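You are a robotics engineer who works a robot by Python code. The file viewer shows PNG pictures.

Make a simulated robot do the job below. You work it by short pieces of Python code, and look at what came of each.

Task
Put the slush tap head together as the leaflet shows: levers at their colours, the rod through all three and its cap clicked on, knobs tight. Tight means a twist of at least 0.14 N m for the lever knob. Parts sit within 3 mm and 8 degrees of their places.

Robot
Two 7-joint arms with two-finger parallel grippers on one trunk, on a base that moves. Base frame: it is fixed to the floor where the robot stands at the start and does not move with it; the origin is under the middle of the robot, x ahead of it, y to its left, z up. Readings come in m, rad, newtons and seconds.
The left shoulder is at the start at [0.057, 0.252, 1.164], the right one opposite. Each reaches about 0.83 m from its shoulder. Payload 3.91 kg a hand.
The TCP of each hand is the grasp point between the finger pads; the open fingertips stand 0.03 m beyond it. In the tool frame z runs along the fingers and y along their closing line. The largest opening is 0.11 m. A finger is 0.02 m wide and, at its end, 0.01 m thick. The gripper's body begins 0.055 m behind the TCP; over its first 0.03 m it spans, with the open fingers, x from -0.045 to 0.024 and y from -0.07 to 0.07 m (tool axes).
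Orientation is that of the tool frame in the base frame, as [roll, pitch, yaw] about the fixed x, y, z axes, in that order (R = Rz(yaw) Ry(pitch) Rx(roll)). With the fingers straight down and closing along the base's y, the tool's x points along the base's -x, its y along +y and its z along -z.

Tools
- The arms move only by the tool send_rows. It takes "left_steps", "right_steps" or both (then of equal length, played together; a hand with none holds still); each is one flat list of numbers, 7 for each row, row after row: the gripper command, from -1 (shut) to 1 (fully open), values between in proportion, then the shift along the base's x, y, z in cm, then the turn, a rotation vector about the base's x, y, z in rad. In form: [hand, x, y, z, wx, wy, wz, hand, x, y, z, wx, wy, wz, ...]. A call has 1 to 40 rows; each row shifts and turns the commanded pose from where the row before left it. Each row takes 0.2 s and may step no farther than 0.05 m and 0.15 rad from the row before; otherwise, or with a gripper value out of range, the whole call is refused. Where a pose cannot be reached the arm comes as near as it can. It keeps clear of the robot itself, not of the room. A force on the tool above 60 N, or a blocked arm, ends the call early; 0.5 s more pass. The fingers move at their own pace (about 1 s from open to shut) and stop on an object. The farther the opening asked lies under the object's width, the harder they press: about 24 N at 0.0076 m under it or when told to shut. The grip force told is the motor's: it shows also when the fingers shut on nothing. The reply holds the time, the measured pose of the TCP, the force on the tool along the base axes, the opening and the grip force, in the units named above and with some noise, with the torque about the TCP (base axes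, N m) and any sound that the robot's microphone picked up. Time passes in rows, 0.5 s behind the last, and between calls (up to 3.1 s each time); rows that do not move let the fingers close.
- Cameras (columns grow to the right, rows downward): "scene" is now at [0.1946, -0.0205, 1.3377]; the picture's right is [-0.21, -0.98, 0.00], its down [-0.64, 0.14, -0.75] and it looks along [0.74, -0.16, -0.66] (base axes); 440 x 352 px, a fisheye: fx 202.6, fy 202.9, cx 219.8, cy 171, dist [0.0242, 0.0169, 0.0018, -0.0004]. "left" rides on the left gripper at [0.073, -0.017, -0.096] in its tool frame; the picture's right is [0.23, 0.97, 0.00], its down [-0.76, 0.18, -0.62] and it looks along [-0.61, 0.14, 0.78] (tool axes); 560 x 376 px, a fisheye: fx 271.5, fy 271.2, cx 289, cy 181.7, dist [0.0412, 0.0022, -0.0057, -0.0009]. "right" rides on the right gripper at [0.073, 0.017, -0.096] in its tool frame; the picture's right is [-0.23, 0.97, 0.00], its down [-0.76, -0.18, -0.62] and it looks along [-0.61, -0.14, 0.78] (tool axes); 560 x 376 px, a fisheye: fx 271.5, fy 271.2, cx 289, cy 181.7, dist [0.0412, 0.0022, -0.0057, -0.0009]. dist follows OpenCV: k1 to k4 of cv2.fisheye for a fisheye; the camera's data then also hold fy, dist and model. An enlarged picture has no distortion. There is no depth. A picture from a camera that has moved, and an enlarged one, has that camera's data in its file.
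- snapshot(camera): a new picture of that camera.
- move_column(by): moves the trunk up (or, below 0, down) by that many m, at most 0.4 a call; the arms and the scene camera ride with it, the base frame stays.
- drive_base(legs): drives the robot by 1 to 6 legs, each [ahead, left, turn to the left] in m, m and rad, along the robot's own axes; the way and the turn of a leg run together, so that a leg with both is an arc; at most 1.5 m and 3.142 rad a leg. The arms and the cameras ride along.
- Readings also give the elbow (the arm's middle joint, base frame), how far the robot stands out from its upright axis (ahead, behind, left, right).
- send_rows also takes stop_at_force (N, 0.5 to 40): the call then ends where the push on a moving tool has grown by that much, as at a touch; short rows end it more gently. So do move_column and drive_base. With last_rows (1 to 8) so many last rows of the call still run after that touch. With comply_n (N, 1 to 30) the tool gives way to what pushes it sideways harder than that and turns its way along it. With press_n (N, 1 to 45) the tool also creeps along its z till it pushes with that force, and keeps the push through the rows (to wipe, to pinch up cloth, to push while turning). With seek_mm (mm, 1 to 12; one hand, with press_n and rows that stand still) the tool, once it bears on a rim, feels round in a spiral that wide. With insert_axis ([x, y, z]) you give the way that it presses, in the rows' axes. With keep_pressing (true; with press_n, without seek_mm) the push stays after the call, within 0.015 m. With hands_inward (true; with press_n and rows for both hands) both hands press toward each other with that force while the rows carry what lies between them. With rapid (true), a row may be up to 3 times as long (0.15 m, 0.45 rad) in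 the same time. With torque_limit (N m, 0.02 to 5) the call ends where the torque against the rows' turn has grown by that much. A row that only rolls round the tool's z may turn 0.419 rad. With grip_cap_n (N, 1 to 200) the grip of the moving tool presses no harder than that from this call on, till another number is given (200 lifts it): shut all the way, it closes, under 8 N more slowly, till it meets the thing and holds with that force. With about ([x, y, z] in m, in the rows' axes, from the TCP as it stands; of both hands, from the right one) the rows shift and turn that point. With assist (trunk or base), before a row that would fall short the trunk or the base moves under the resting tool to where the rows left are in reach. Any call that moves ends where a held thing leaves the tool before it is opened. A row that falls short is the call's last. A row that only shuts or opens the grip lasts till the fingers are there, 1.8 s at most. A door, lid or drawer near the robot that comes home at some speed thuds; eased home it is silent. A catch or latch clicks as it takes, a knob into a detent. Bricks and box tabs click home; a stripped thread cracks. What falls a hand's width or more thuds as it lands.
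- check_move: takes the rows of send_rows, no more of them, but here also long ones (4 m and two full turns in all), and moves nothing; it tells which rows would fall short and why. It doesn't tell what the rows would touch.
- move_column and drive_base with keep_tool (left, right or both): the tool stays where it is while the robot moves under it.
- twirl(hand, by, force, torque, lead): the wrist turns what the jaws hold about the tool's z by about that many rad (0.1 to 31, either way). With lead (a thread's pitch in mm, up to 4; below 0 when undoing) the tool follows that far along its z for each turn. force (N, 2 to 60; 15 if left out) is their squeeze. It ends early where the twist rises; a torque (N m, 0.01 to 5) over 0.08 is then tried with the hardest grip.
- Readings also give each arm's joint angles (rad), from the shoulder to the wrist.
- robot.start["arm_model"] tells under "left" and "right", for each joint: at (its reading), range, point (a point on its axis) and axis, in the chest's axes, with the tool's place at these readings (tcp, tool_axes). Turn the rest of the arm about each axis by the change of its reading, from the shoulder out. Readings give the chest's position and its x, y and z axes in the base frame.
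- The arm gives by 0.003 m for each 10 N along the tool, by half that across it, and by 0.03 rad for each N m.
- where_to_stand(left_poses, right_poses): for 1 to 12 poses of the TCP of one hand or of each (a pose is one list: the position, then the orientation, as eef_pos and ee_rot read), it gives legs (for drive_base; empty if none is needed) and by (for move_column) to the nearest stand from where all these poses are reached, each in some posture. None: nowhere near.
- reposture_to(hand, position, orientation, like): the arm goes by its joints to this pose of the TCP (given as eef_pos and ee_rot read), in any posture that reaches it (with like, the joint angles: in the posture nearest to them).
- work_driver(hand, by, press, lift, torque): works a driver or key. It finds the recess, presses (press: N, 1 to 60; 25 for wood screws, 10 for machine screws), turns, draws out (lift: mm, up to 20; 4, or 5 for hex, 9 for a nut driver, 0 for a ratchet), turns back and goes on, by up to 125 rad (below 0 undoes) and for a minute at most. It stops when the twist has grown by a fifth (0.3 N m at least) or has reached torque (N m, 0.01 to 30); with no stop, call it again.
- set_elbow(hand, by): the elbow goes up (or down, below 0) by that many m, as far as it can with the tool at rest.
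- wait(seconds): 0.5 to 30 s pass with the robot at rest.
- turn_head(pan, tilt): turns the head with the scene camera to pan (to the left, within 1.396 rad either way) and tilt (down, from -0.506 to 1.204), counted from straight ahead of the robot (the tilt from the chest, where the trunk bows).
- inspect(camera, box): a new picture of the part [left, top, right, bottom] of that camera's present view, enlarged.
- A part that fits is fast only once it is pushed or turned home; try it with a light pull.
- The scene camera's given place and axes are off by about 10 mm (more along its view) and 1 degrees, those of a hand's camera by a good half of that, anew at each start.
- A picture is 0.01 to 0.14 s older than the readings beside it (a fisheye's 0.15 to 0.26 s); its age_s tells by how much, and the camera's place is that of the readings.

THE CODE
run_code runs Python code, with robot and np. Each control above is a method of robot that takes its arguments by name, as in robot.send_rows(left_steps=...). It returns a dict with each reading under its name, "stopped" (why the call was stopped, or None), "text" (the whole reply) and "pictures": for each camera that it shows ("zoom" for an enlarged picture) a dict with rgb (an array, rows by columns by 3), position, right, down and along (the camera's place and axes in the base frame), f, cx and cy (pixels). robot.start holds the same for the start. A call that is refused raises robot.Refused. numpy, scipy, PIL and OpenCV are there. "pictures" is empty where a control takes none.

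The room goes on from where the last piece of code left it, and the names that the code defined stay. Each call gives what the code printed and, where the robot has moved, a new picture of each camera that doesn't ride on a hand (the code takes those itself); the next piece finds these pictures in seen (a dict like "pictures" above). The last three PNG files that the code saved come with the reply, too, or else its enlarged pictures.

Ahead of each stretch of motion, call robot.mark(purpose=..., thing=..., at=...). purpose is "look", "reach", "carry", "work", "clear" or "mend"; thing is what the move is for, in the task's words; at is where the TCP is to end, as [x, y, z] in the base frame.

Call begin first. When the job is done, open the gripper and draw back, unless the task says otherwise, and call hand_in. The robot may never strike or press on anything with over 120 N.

Request:
begin()

```text
The code runs in /workdir/runs/start0.
time_s: 0.0
left_eef_pos: [0.4799, 0.1386, 1.2689]
left_ee_rot: [3.14, -0.001, -3.141]
left_contact_force: [0.2, 0.9, -0.1]
left_moment: [0.01, -0.02, -0.01]
left_grip_width: 0.1101
left_finger_force: 0.1
left_joint angles: [2.506, 0.45, -1.426, 1.408, -1.138, 1.988, -2.054]
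left_elbow: [0.3239, 0.368, 1.3243]
right_eef_pos: [0.3405, -0.2659, 1.1825]
right_ee_rot: [3.139, 0.003, 3.14]
right_contact_force: [-0.3, 0.2, 0.2]
right_moment: [0.0, -0.04, 0.0]
right_grip_width: 0.11
right_finger_force: 0.0
right_joint angles: [0.182, 2.281, 0.716, 2.166, 2.344, -1.468, 0.899]
right_elbow: [0.1335, -0.4942, 1.3857]
trunk travel left (down, up): [-0.425, 0.089]
robot x, y, heading: [0.0007, 0.0019, 0.001]
stands out: [0.529, 0.28, 0.442, 0.57]
chest position: [0.0392, -0.0003, 1.1723]
chest axes: [[0.913, 0.0, -0.4079], [0.0, 1.0, 0.0], [0.4079, 0.0, 0.913]]
head pan, tilt: [-0.216, 0.719]
at 0 s; pictures: scene
```

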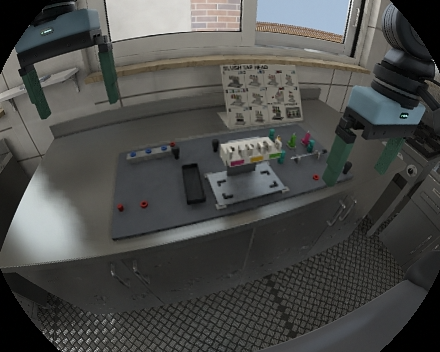

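```python
import json
from PIL import Image
print({k:(v if k not in('pictures','arm_model') else '...') for k,v in robot.start.items()})
def save(p,name,scale=1):
    im=Image.fromarray(p['rgb'])
    if scale!=1: im=im.resize((int(im.width*scale),int(im.height*scale)),Image.LANCZOS)
    im.save(name)
r=robot.inspect(camera='scene',box=[215,58,310,134])
print(r['text']); print({k:(v if k!='rgb' else v.shape) for k,v in r['pictures']['zoom'].items()})
save(r['pictures']['zoom'],'leaf.png')
r=robot.inspect(camera='scene',box=[195,120,345,220])
save(r['pictures']['zoom'],'right.png')
r=robot.inspect(camera='scene',box=[105,130,225,240])
save(r['pictures']['zoom'],'left.png')
```

```text
{'stopped': None, 'text': 'time_s: 0.0\nleft_eef_pos: [0.4799, 0.1386, 1.2689]\nleft_ee_rot: [3.14, -0.001, -3.141]\nleft_contact_force: [0.2, 0.9, -0.1]\nleft_moment: [0.01, -0.02, -0.01]\nleft_grip_width: 0.1101\nleft_finger_force: 0.1\nleft_joint angles: [2.506, 0.45, -1.426, 1.408, -1.138, 1.988, -2.054]\nleft_elbow: [0.3239, 0.368, 1.3243]\nright_eef_pos: [0.3405, -0.2659, 1.1825]\nright_ee_rot: [3.139, 0.003, 3.14]\nright_contact_force: [-0.3, 0.2, 0.2]\nright_moment: [0.0, -0.04, 0.0]\nright_grip_width: 0.11\nright_finger_force: 0.0\nright_joint angles: [0.182, 2.281, 0.716, 2.166, 2.344, -1.468, 0.899]\nright_elbow: [0.1335, -0.4942, 1.3857]\ntrunk travel left (down, up): [-0.425, 0.089]\nrobot x, y, heading: [0.0007, 0.0019, 0.001]\nstands out: [0.529, 0.28, 0.442, 0.57]\nchest position: [0.0392, -0.0003, 1.1723]\nchest axes: [[0.913, 0.0, -0.4079], [0.0, 1.0, 0.0], [0.4079, 0.0, 0.913]]\nhead pan, tilt: [-0.216, 0.719]', 'time_s': 0.0, 'left_eef_pos': [0.4799, 0.1386, 1.2689], 'left_ee_rot': [3.14, -0.001, -3.141], 'left_contact_force': [0.2, 0.9, -0.1], 'left_moment': [0.01, -0.02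, -0.01], 'left_grip_width': 0.1101, 'left_finger_force': 0.1, 'left_joint angles': [2.506, 0.45, -1.426, 1.408, -1.138, 1.988, -2.054], 'left_elbow': [0.3239, 0.368, 1.3243], 'right_eef_pos': [0.3405, -0.2659, 1.1825], 'right_ee_rot': [3.139, 0.003, 3.14], 'right_contact_force': [-0.3, 0.2, 0.2], 'right_moment': [0.0, -0.04, 0.0], 'right_grip_width': 0.11, 'right_finger_force': 0.0, 'right_joint angles': [0.182, 2.281, 0.716, 2.166, 2.344, -1.468, 0.899], 'right_elbow': [0.1335, -0.4942, 1.3857], 'trunk travel left (down, up)': [-0.425, 0.089], 'robot x, y, heading': [0.0007, 0.0019, 0.001], 'stands out': [0.529, 0.28, 0.442, 0.57], 'chest position': [0.0392, -0.0003, 1.1723], 'chest axes': [[0.913, 0.0, -0.4079], [0.0, 1.0, 0.0], [0.4079, 0.0, 0.913]], 'head pan, tilt': [-0.216, 0.719], 'pictures': '...', 'arm_model': '...'}
3.92 times; it has an f, cx and cy of its own
{'position': array([ 0.1946, -0.0205,  1.3377]), 'right': array([-0.214 , -0.9768,  0.    ]), 'down': array([-0.6433,  0.1409, -0.7525]), 'along': array([ 0.7351, -0.161 , -0.6586]), 'f': 794.5, 'cx': 20.6, 'cy': 555.0, 'age_s': 0.19, 'rgb': (440, 440, 3)}
at 0 s; pictures: leaf.png, right.png, left.png
```

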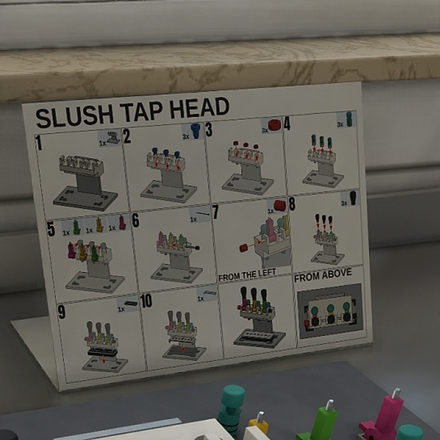

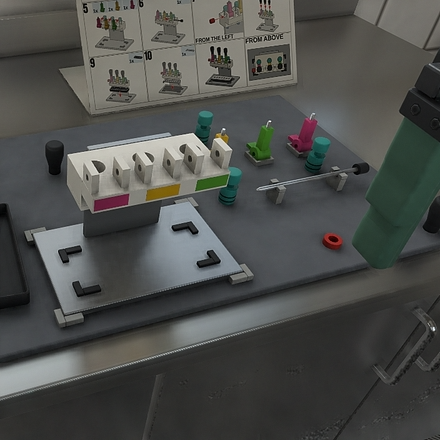

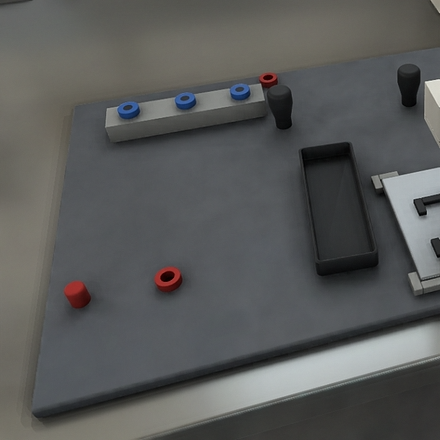

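```python
def zoom(cam,box,name,scale=2):
    r=robot.inspect(camera=cam,box=box)
    p=r['pictures']['zoom']; save(p,name,scale); return p
zoom('scene',[222,70,264,108],'a.png')
zoom('scene',[258,68,302,108],'b.png')
zoom('scene',[224,90,266,130],'c.png')
```

```text
at 0 s; pictures: a.png, b.png, c.png
```

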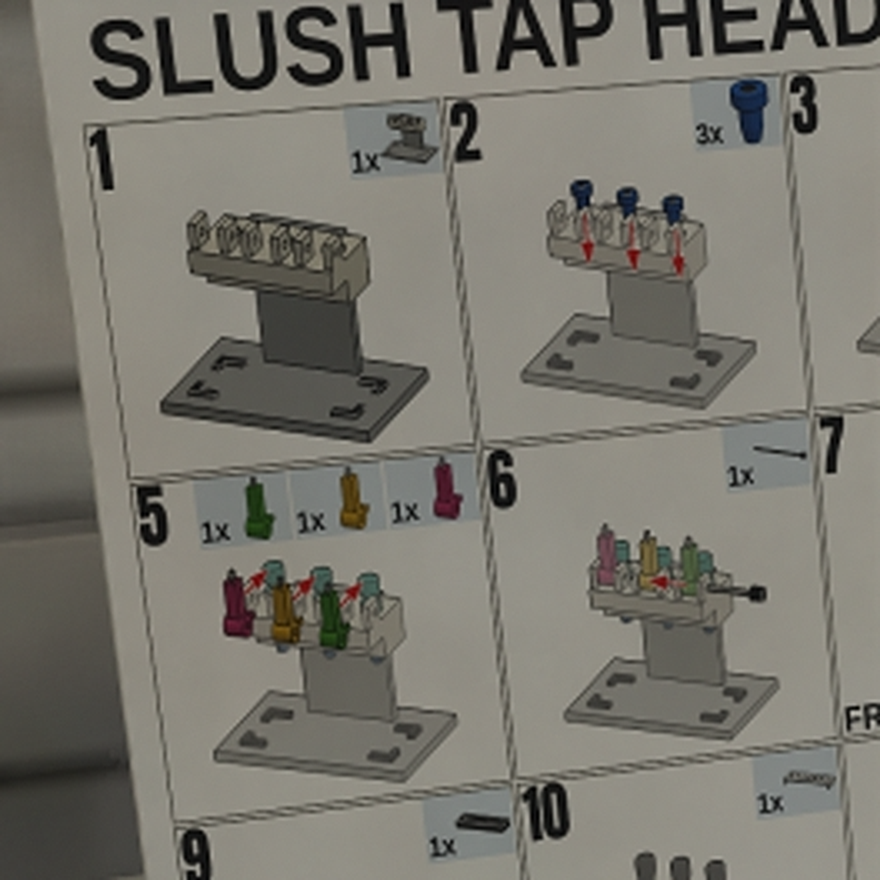

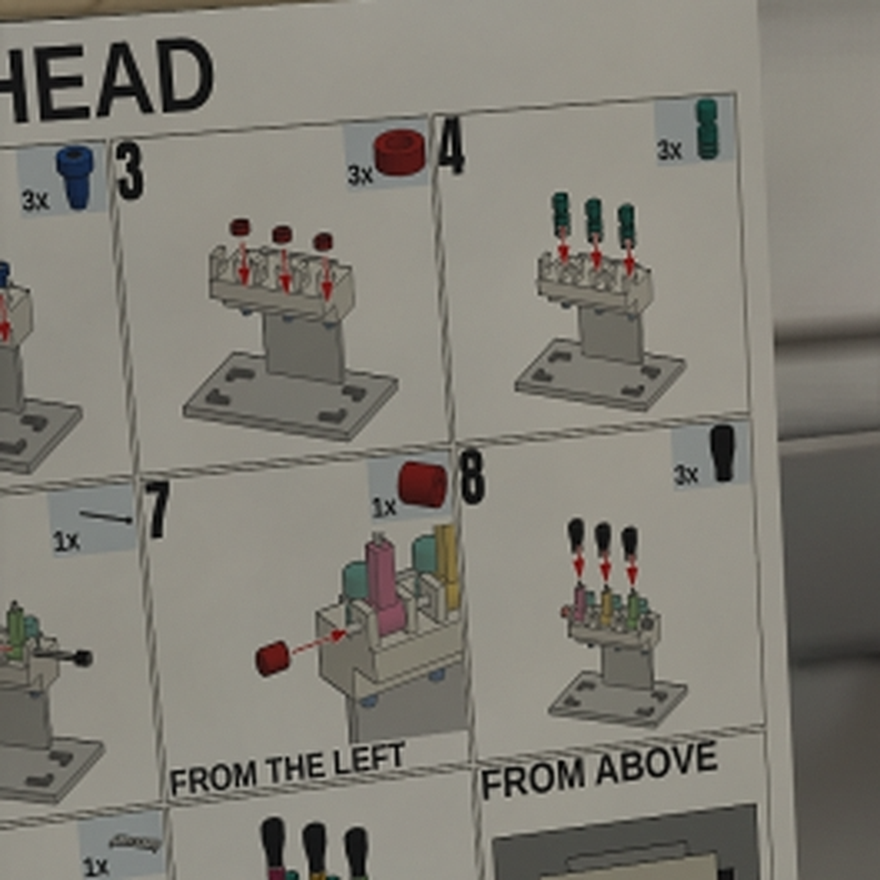

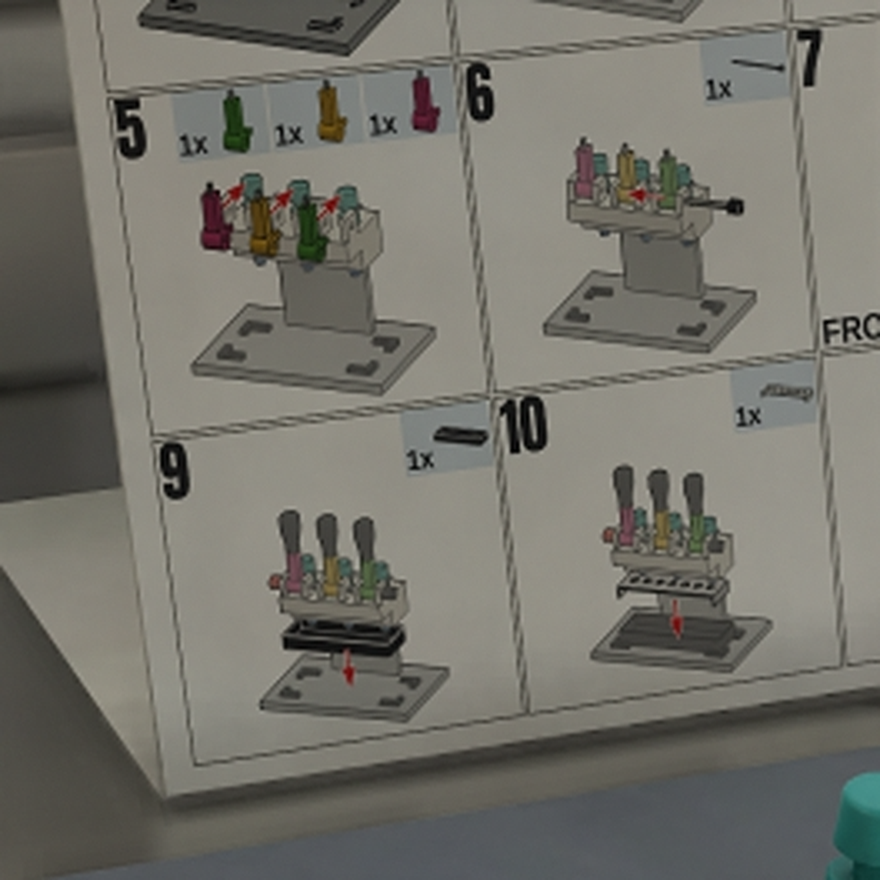

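```python
zoom('scene',[262,90,304,130],'a.png')
rl=robot.snapshot(camera='left'); rr=robot.snapshot(camera='right')
PL0=rl['pictures']['left']; PR0=rr['pictures']['right']
save(PL0,'b.png',2); save(PR0,'c.png',2)
for p in (PL0,PR0, robot.start['pictures']['scene']): print({k:(v if k!='rgb' else v.shape) for k,v in p.items()})
```

```text
{'position': array([0.4069, 0.1209, 1.363 ]), 'right': array([-2.281e-01,  9.736e-01, -3.000e-04]), 'down': array([0.7617, 0.1786, 0.6228]), 'along': array([ 0.6064,  0.1419, -0.7824]), 'f': 271.5, 'cx': 289.0, 'cy': 181.7, 'fy': 271.2, 'dist': array([ 0.0412,  0.0022, -0.0057, -0.0009]), 'model': 'fisheye', 'age_s': 0.19, 'rgb': (376, 560, 3)}
{'position': array([ 0.2668, -0.2468,  1.2783]), 'right': array([ 2.267e-01,  9.740e-01, -3.000e-04]), 'down': array([ 0.7606, -0.1768,  0.6247]), 'along': array([ 0.6084, -0.1418, -0.7809]), 'f': 271.5, 'cx': 289.0, 'cy': 181.7, 'fy': 271.2, 'dist': array([ 0.0412,  0.0022, -0.0057, -0.0009]), 'model': 'fisheye', 'age_s': 0.238, 'rgb': (376, 560, 3)}
{'position': array([ 0.1946, -0.0205,  1.3377]), 'right': array([-0.214 , -0.9768,  0.    ]), 'down': array([-0.6433,  0.1409, -0.7525]), 'along': array([ 0.7351, -0.161 , -0.6586]), 'f': 202.6, 'cx': 219.8, 'cy': 171.0, 'fy': 202.9, 'dist': array([ 0.0242,  0.0169,  0.0018, -0.0004]), 'model': 'fisheye', 'age_s': 0.19, 'rgb': (352, 440, 3)}
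at 0 s; pictures: a.png, b.png, c.png
```

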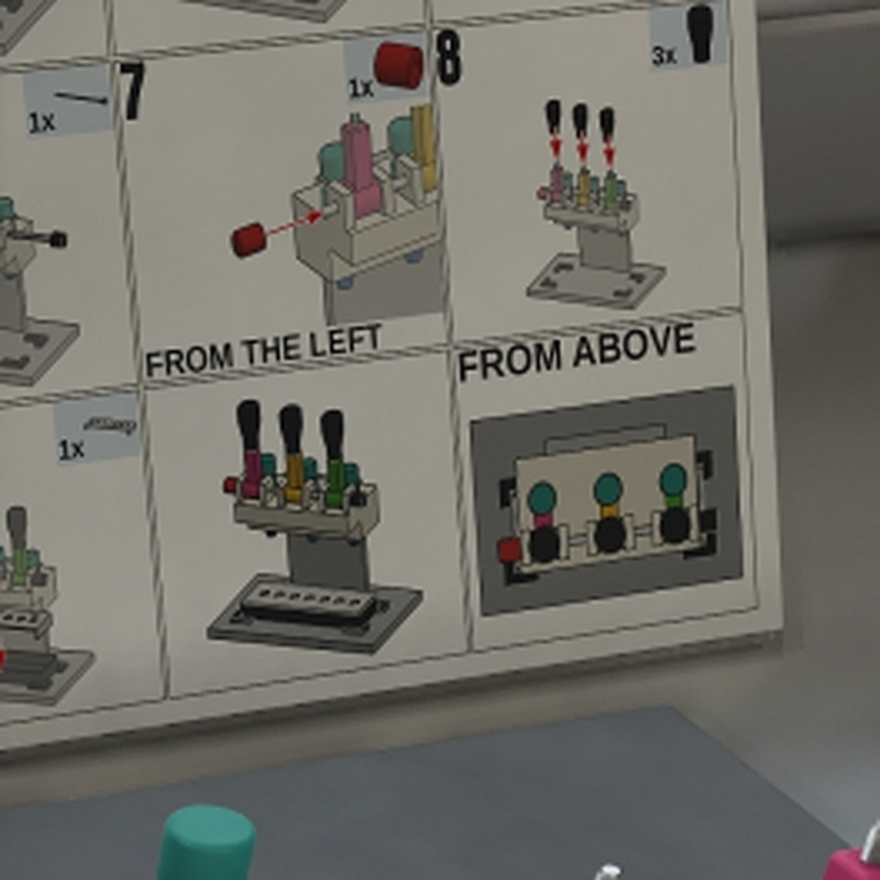

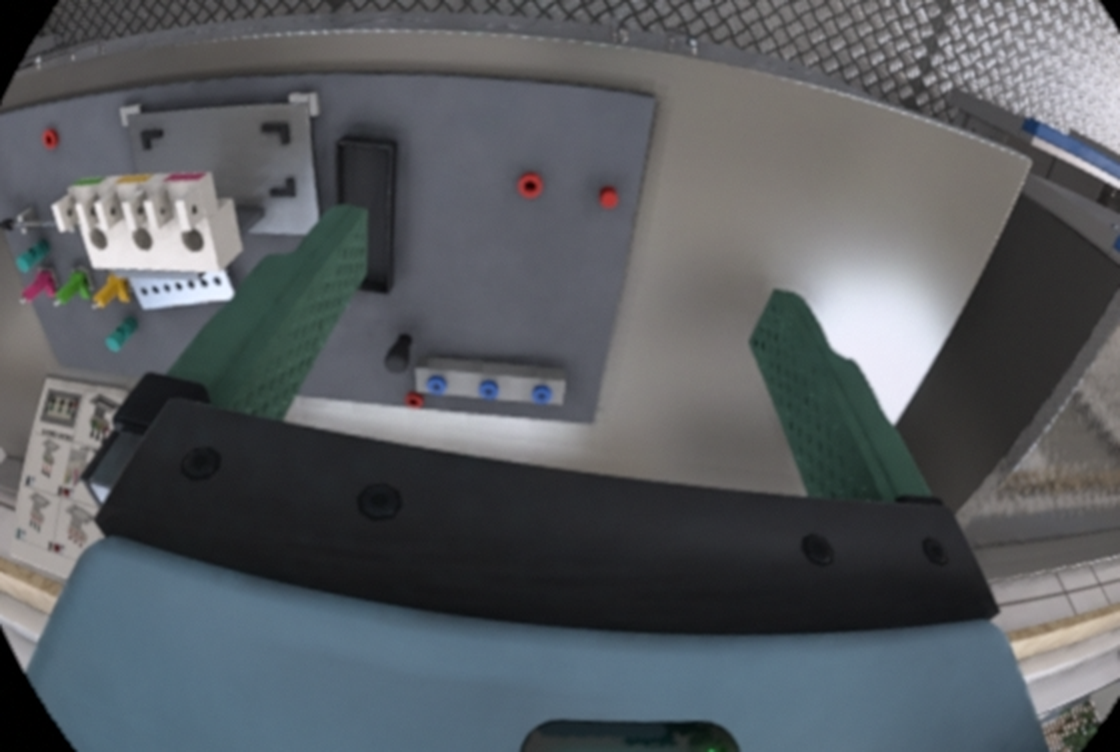

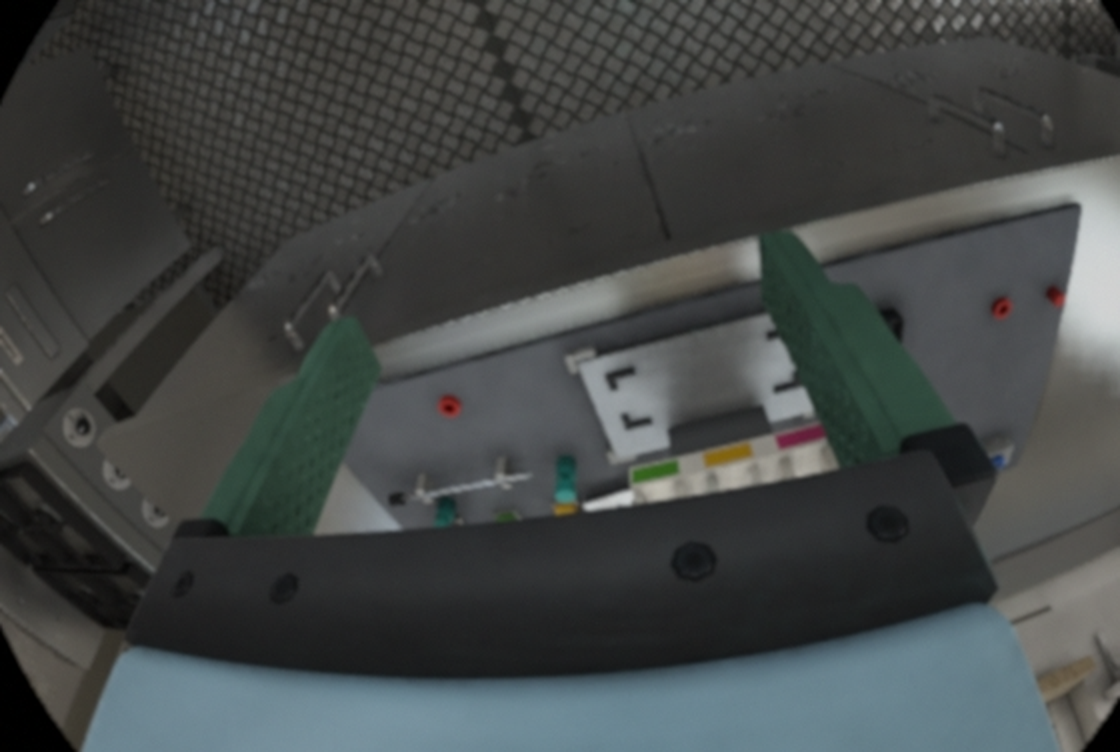

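```python
import cv2, pickle
from scipy.spatial.transform import Rotation as Rot
from scipy.optimize import least_squares
Z={}
def zoom(cam,box,name,scale=2):
    r=robot.inspect(camera=cam,box=[int(round(b)) for b in box])
    p=r['pictures']['zoom']; p['scale']=scale; p['cam']=cam; Z[name]=p; save(p,name+'.png',scale); return p
def ray(p,u,v,scale=None):
    s=p.get('scale',1) if scale is None else scale
    u=(u+0.5)/s-0.5; v=(v+0.5)/s-0.5
    x=(u-p['cx'])/p['f']; y=(v-p['cy'])/p.get('fy',p['f'])
    if p.get('model')=='fisheye':
        td=np.hypot(x,y); k=p['dist']; t=td
        for i in range(20):
            t=td/(1+k[0]*t**2+k[1]*t**4+k[2]*t**6+k[3]*t**8)
        d=np.array([np.sin(t)*x/td,np.sin(t)*y/td,np.cos(t)]) if td>1e-9 else np.array([0,0,1.])
    else: d=np.array([x,y,1.])
    d=d[0]*p['right']+d[1]*p['down']+d[2]*p['along']
    return np.array(p['position']),d/np.linalg.norm(d)
def proj(p,X,scale=None):
    s=p.get('scale',1) if scale is None else scale
    q=np.array(X)-p['position']; x,y,z=q@p['right'],q@p['down'],q@p['along']
    if p.get('model')=='fisheye':
        r=np.hypot(x,y); t=np.arctan2(r,z); k=p['dist']
        td=t*(1+k[0]*t**2+k[1]*t**4+k[2]*t**6+k[3]*t**8)
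        a,b=td*x/r,td*y/r
    else: a,b=x/z,y/z
    u=a*p['f']+p['cx']; v=b*p.get('fy',p['f'])+p['cy']
    return np.array([(u+0.5)*s-0.5,(v+0.5)*s-0.5])
def onz(p,u,v,z):
    o,d=ray(p,u,v); return o+d*(z-o[2])/d[2]
def tri(*obs):
    A=np.zeros((3,3));b=np.zeros(3);R=[]
    for p,u,v in obs:
        o,d=ray(p,u,v);M=np.eye(3)-np.outer(d,d);A+=M;b+=M@o;R.append((M,o))
    X=np.linalg.solve(A,b)
    return X,[round(float(np.linalg.norm(M@(X-o)))*1000,1) for M,o in R]
np.set_printoptions(precision=4,suppress=True)
zoom('scene',[212,130,292,182],'s_head')
zoom('left',[10,70,130,170],'l_head')
zoom('scene',[262,122,332,172],'s_lev')
```

```text
at 0 s; pictures: s_head.png, l_head.png, s_lev.png
```

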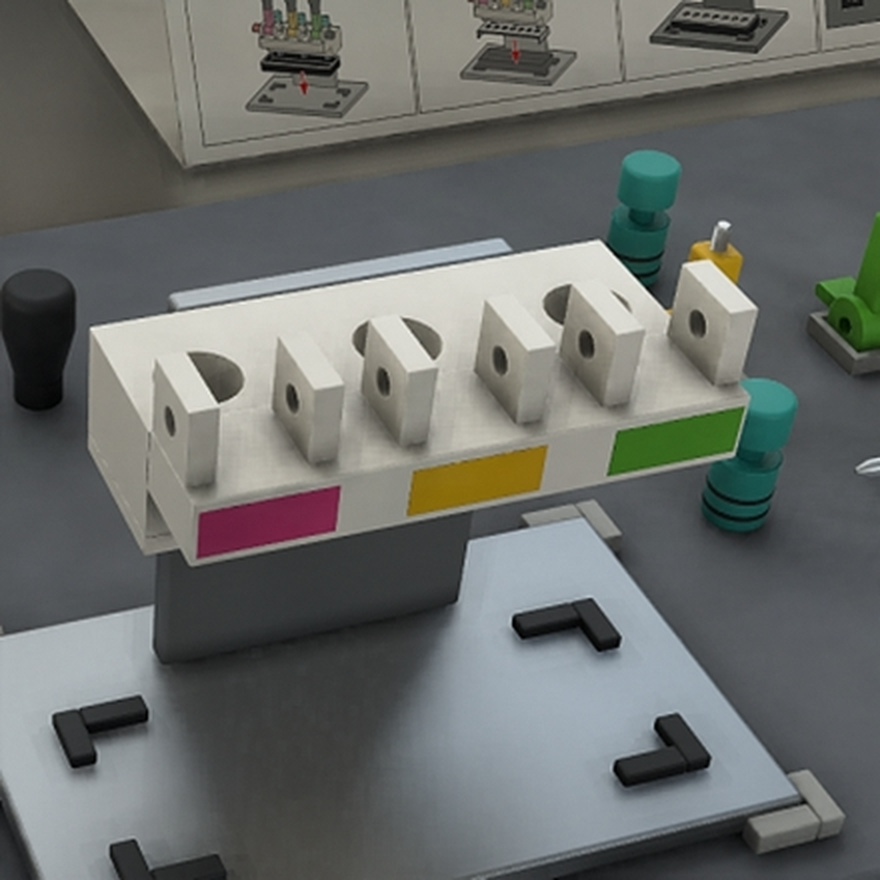

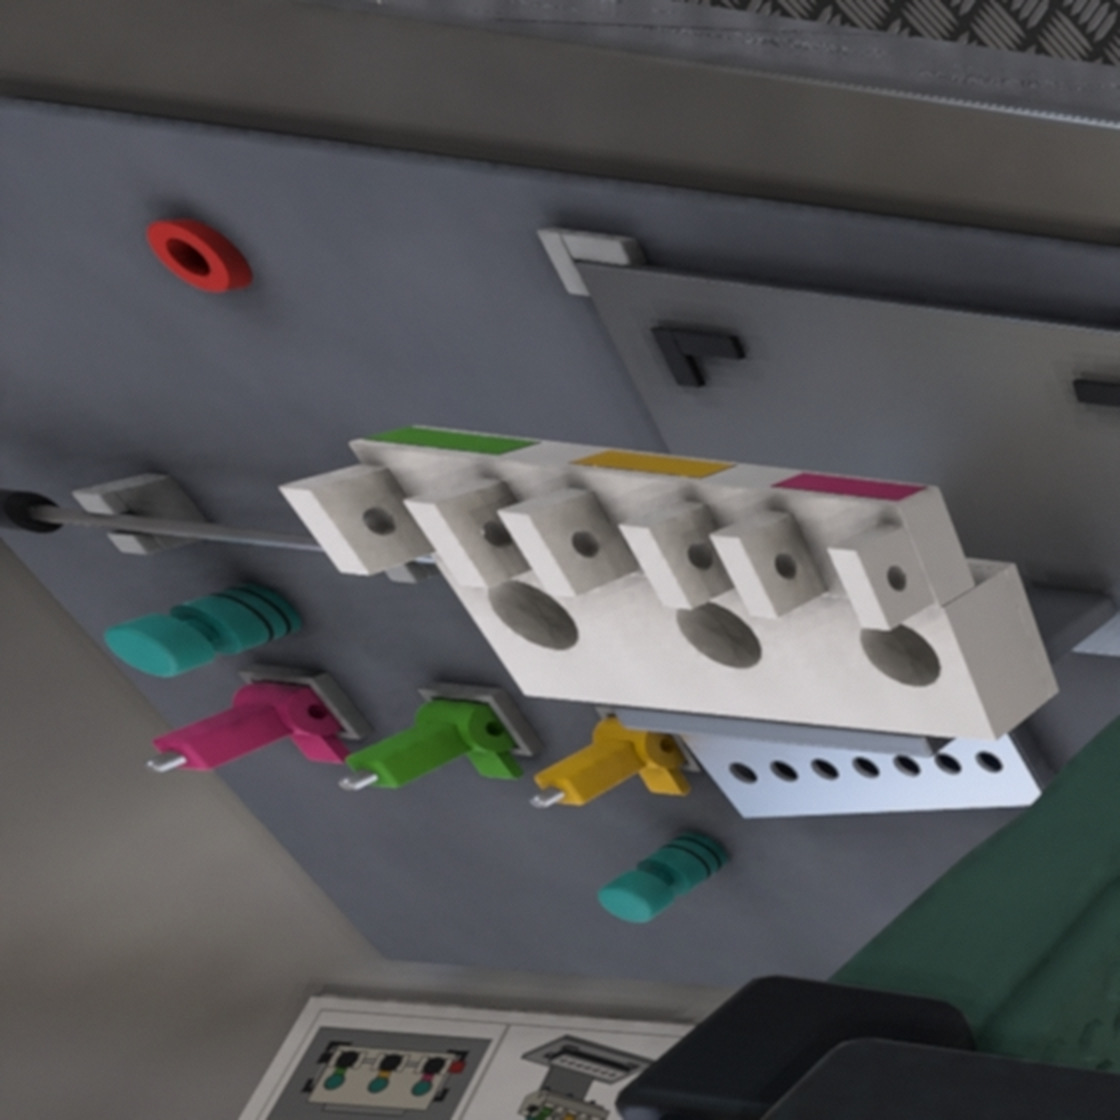

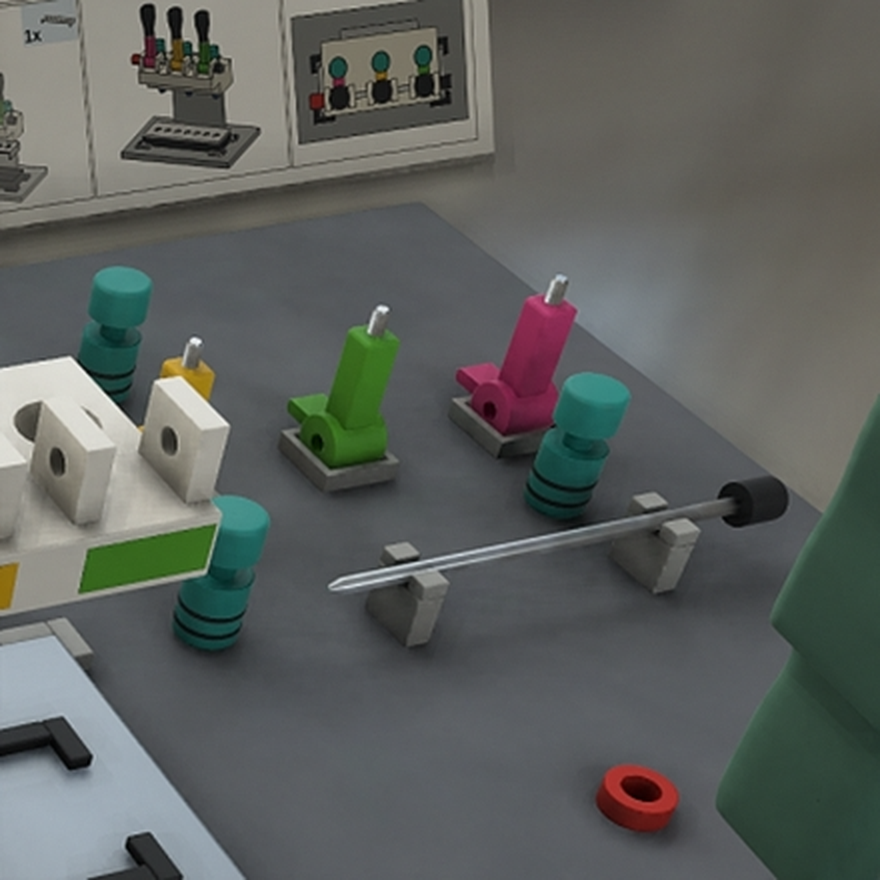

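```python
zoom('scene',[120,132,190,172],'s_noz')
zoom('left',[185,155,295,215],'l_noz')
zoom('left',[245,70,325,115],'l_cap')
```

```text
at 0 s; pictures: s_noz.png, l_noz.png, l_cap.png
```

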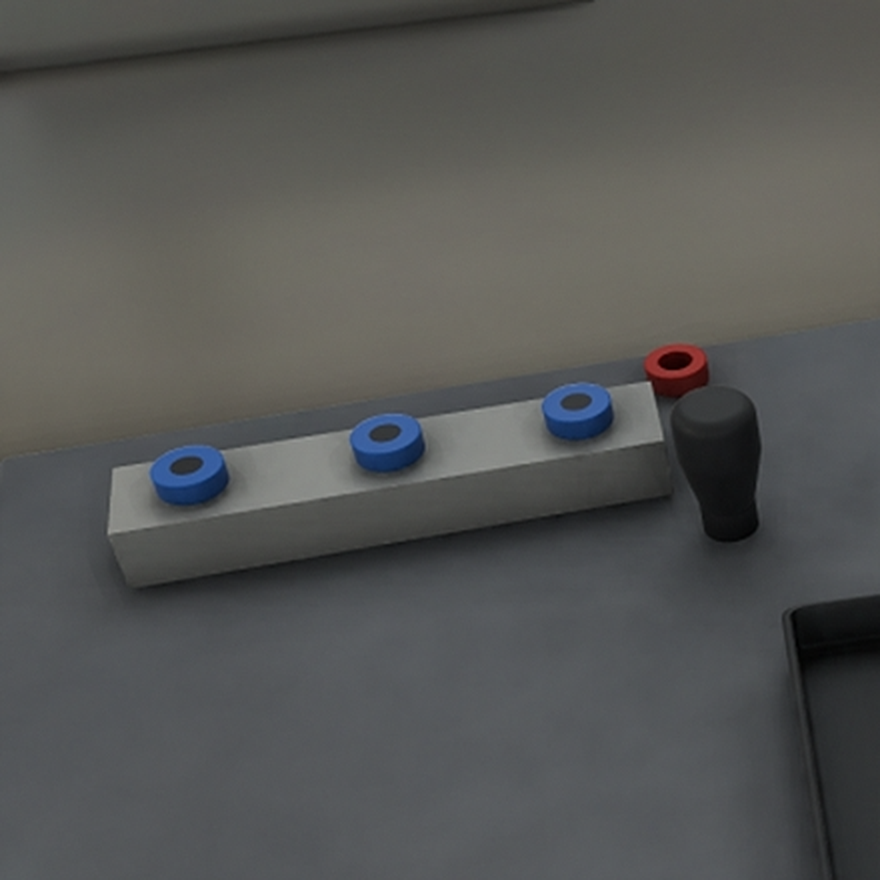

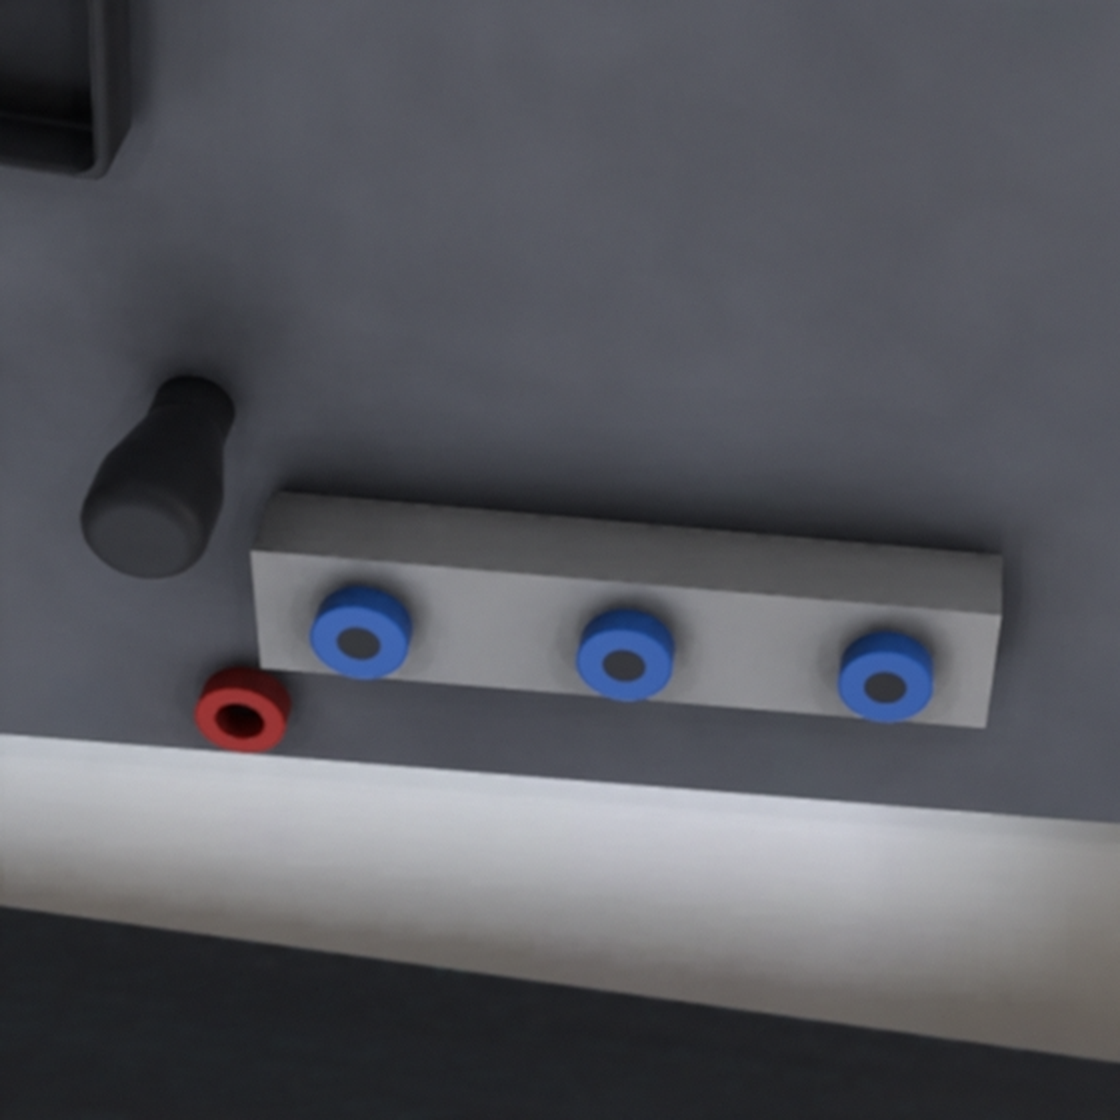

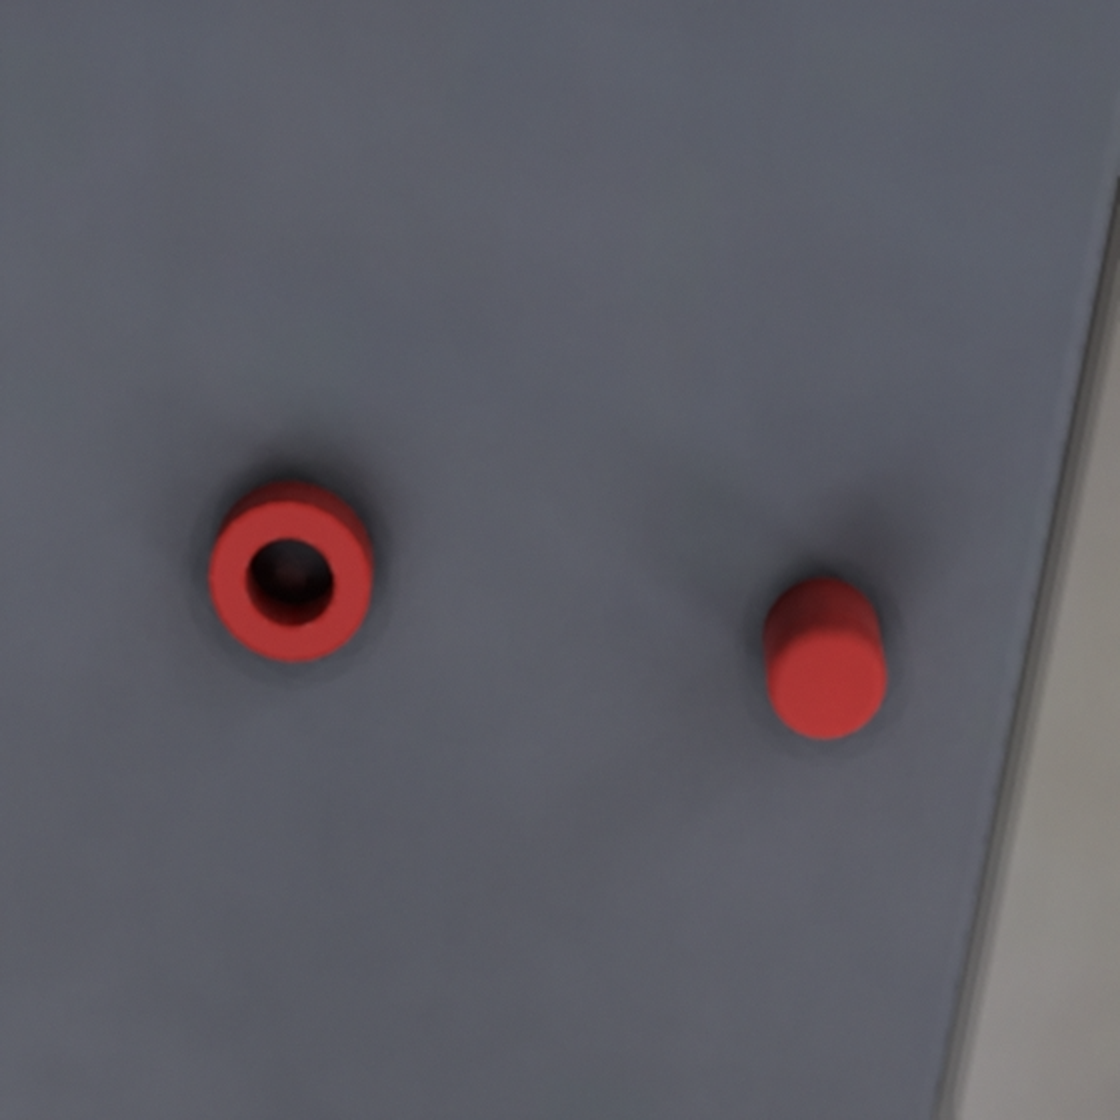

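```python
zoom('scene',[108,185,158,225],'s_cap')
zoom('scene',[175,140,295,220],'s_base')
zoom('left',[50,30,210,160],'l_base')
```

```text
at 0 s; pictures: s_cap.png, s_base.png, l_base.png
```

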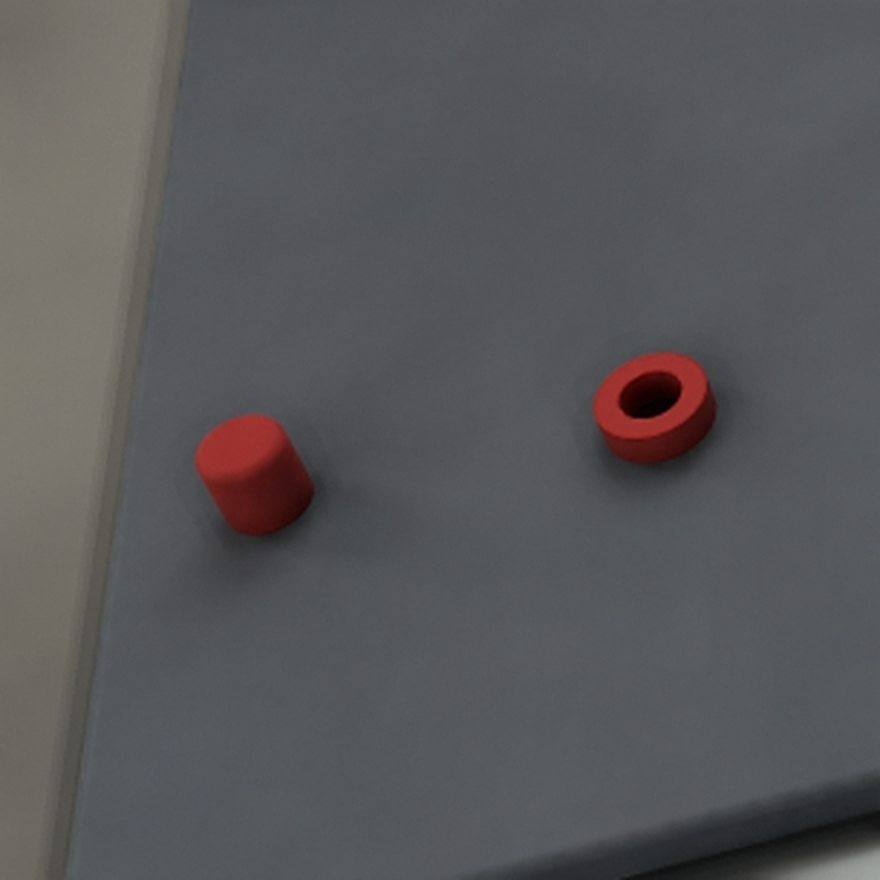

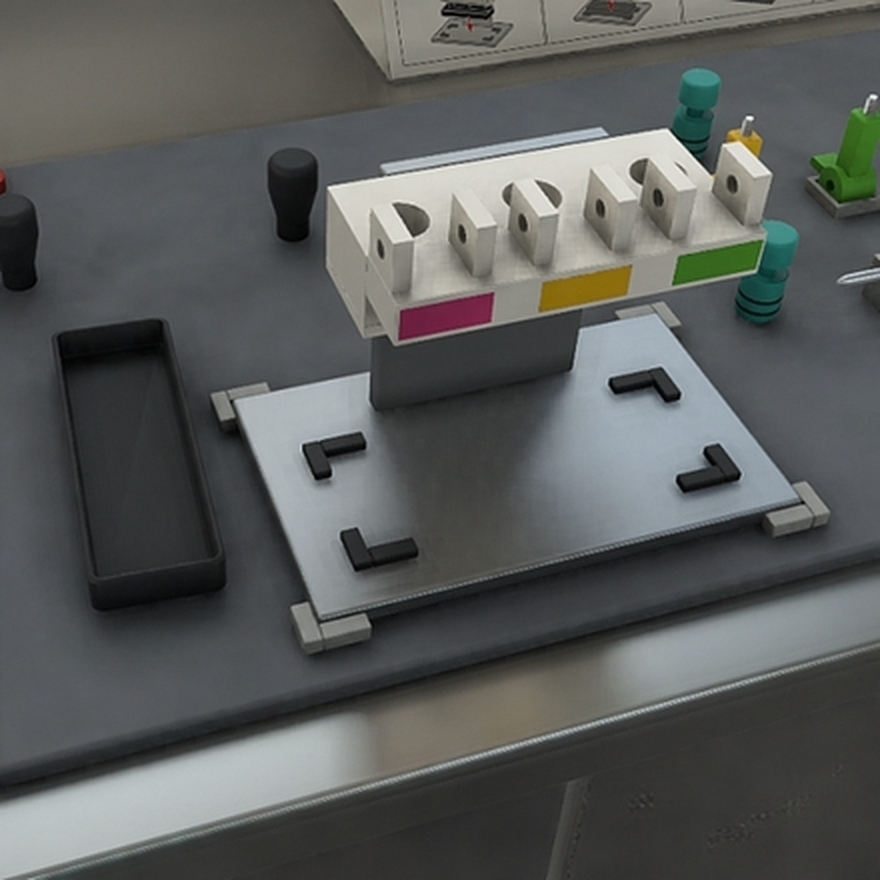

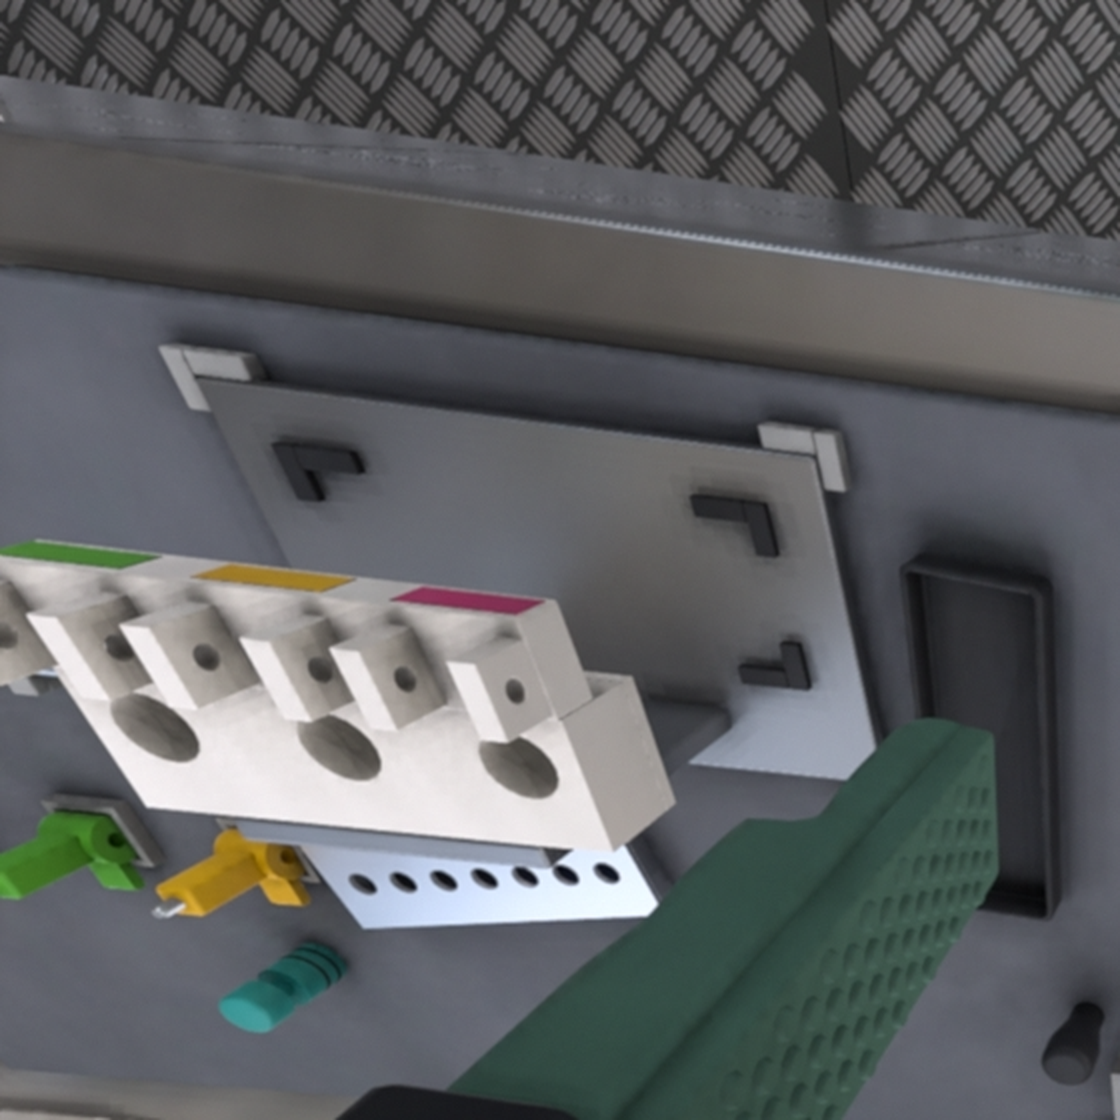

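```python
zoom('right',[185,170,325,275],'r_rod')
zoom('right',[275,140,425,260],'r_head')
zoom('scene',[305,140,365,190],'s_right')
```

```text
at 0 s; pictures: r_rod.png, r_head.png, s_right.png
```

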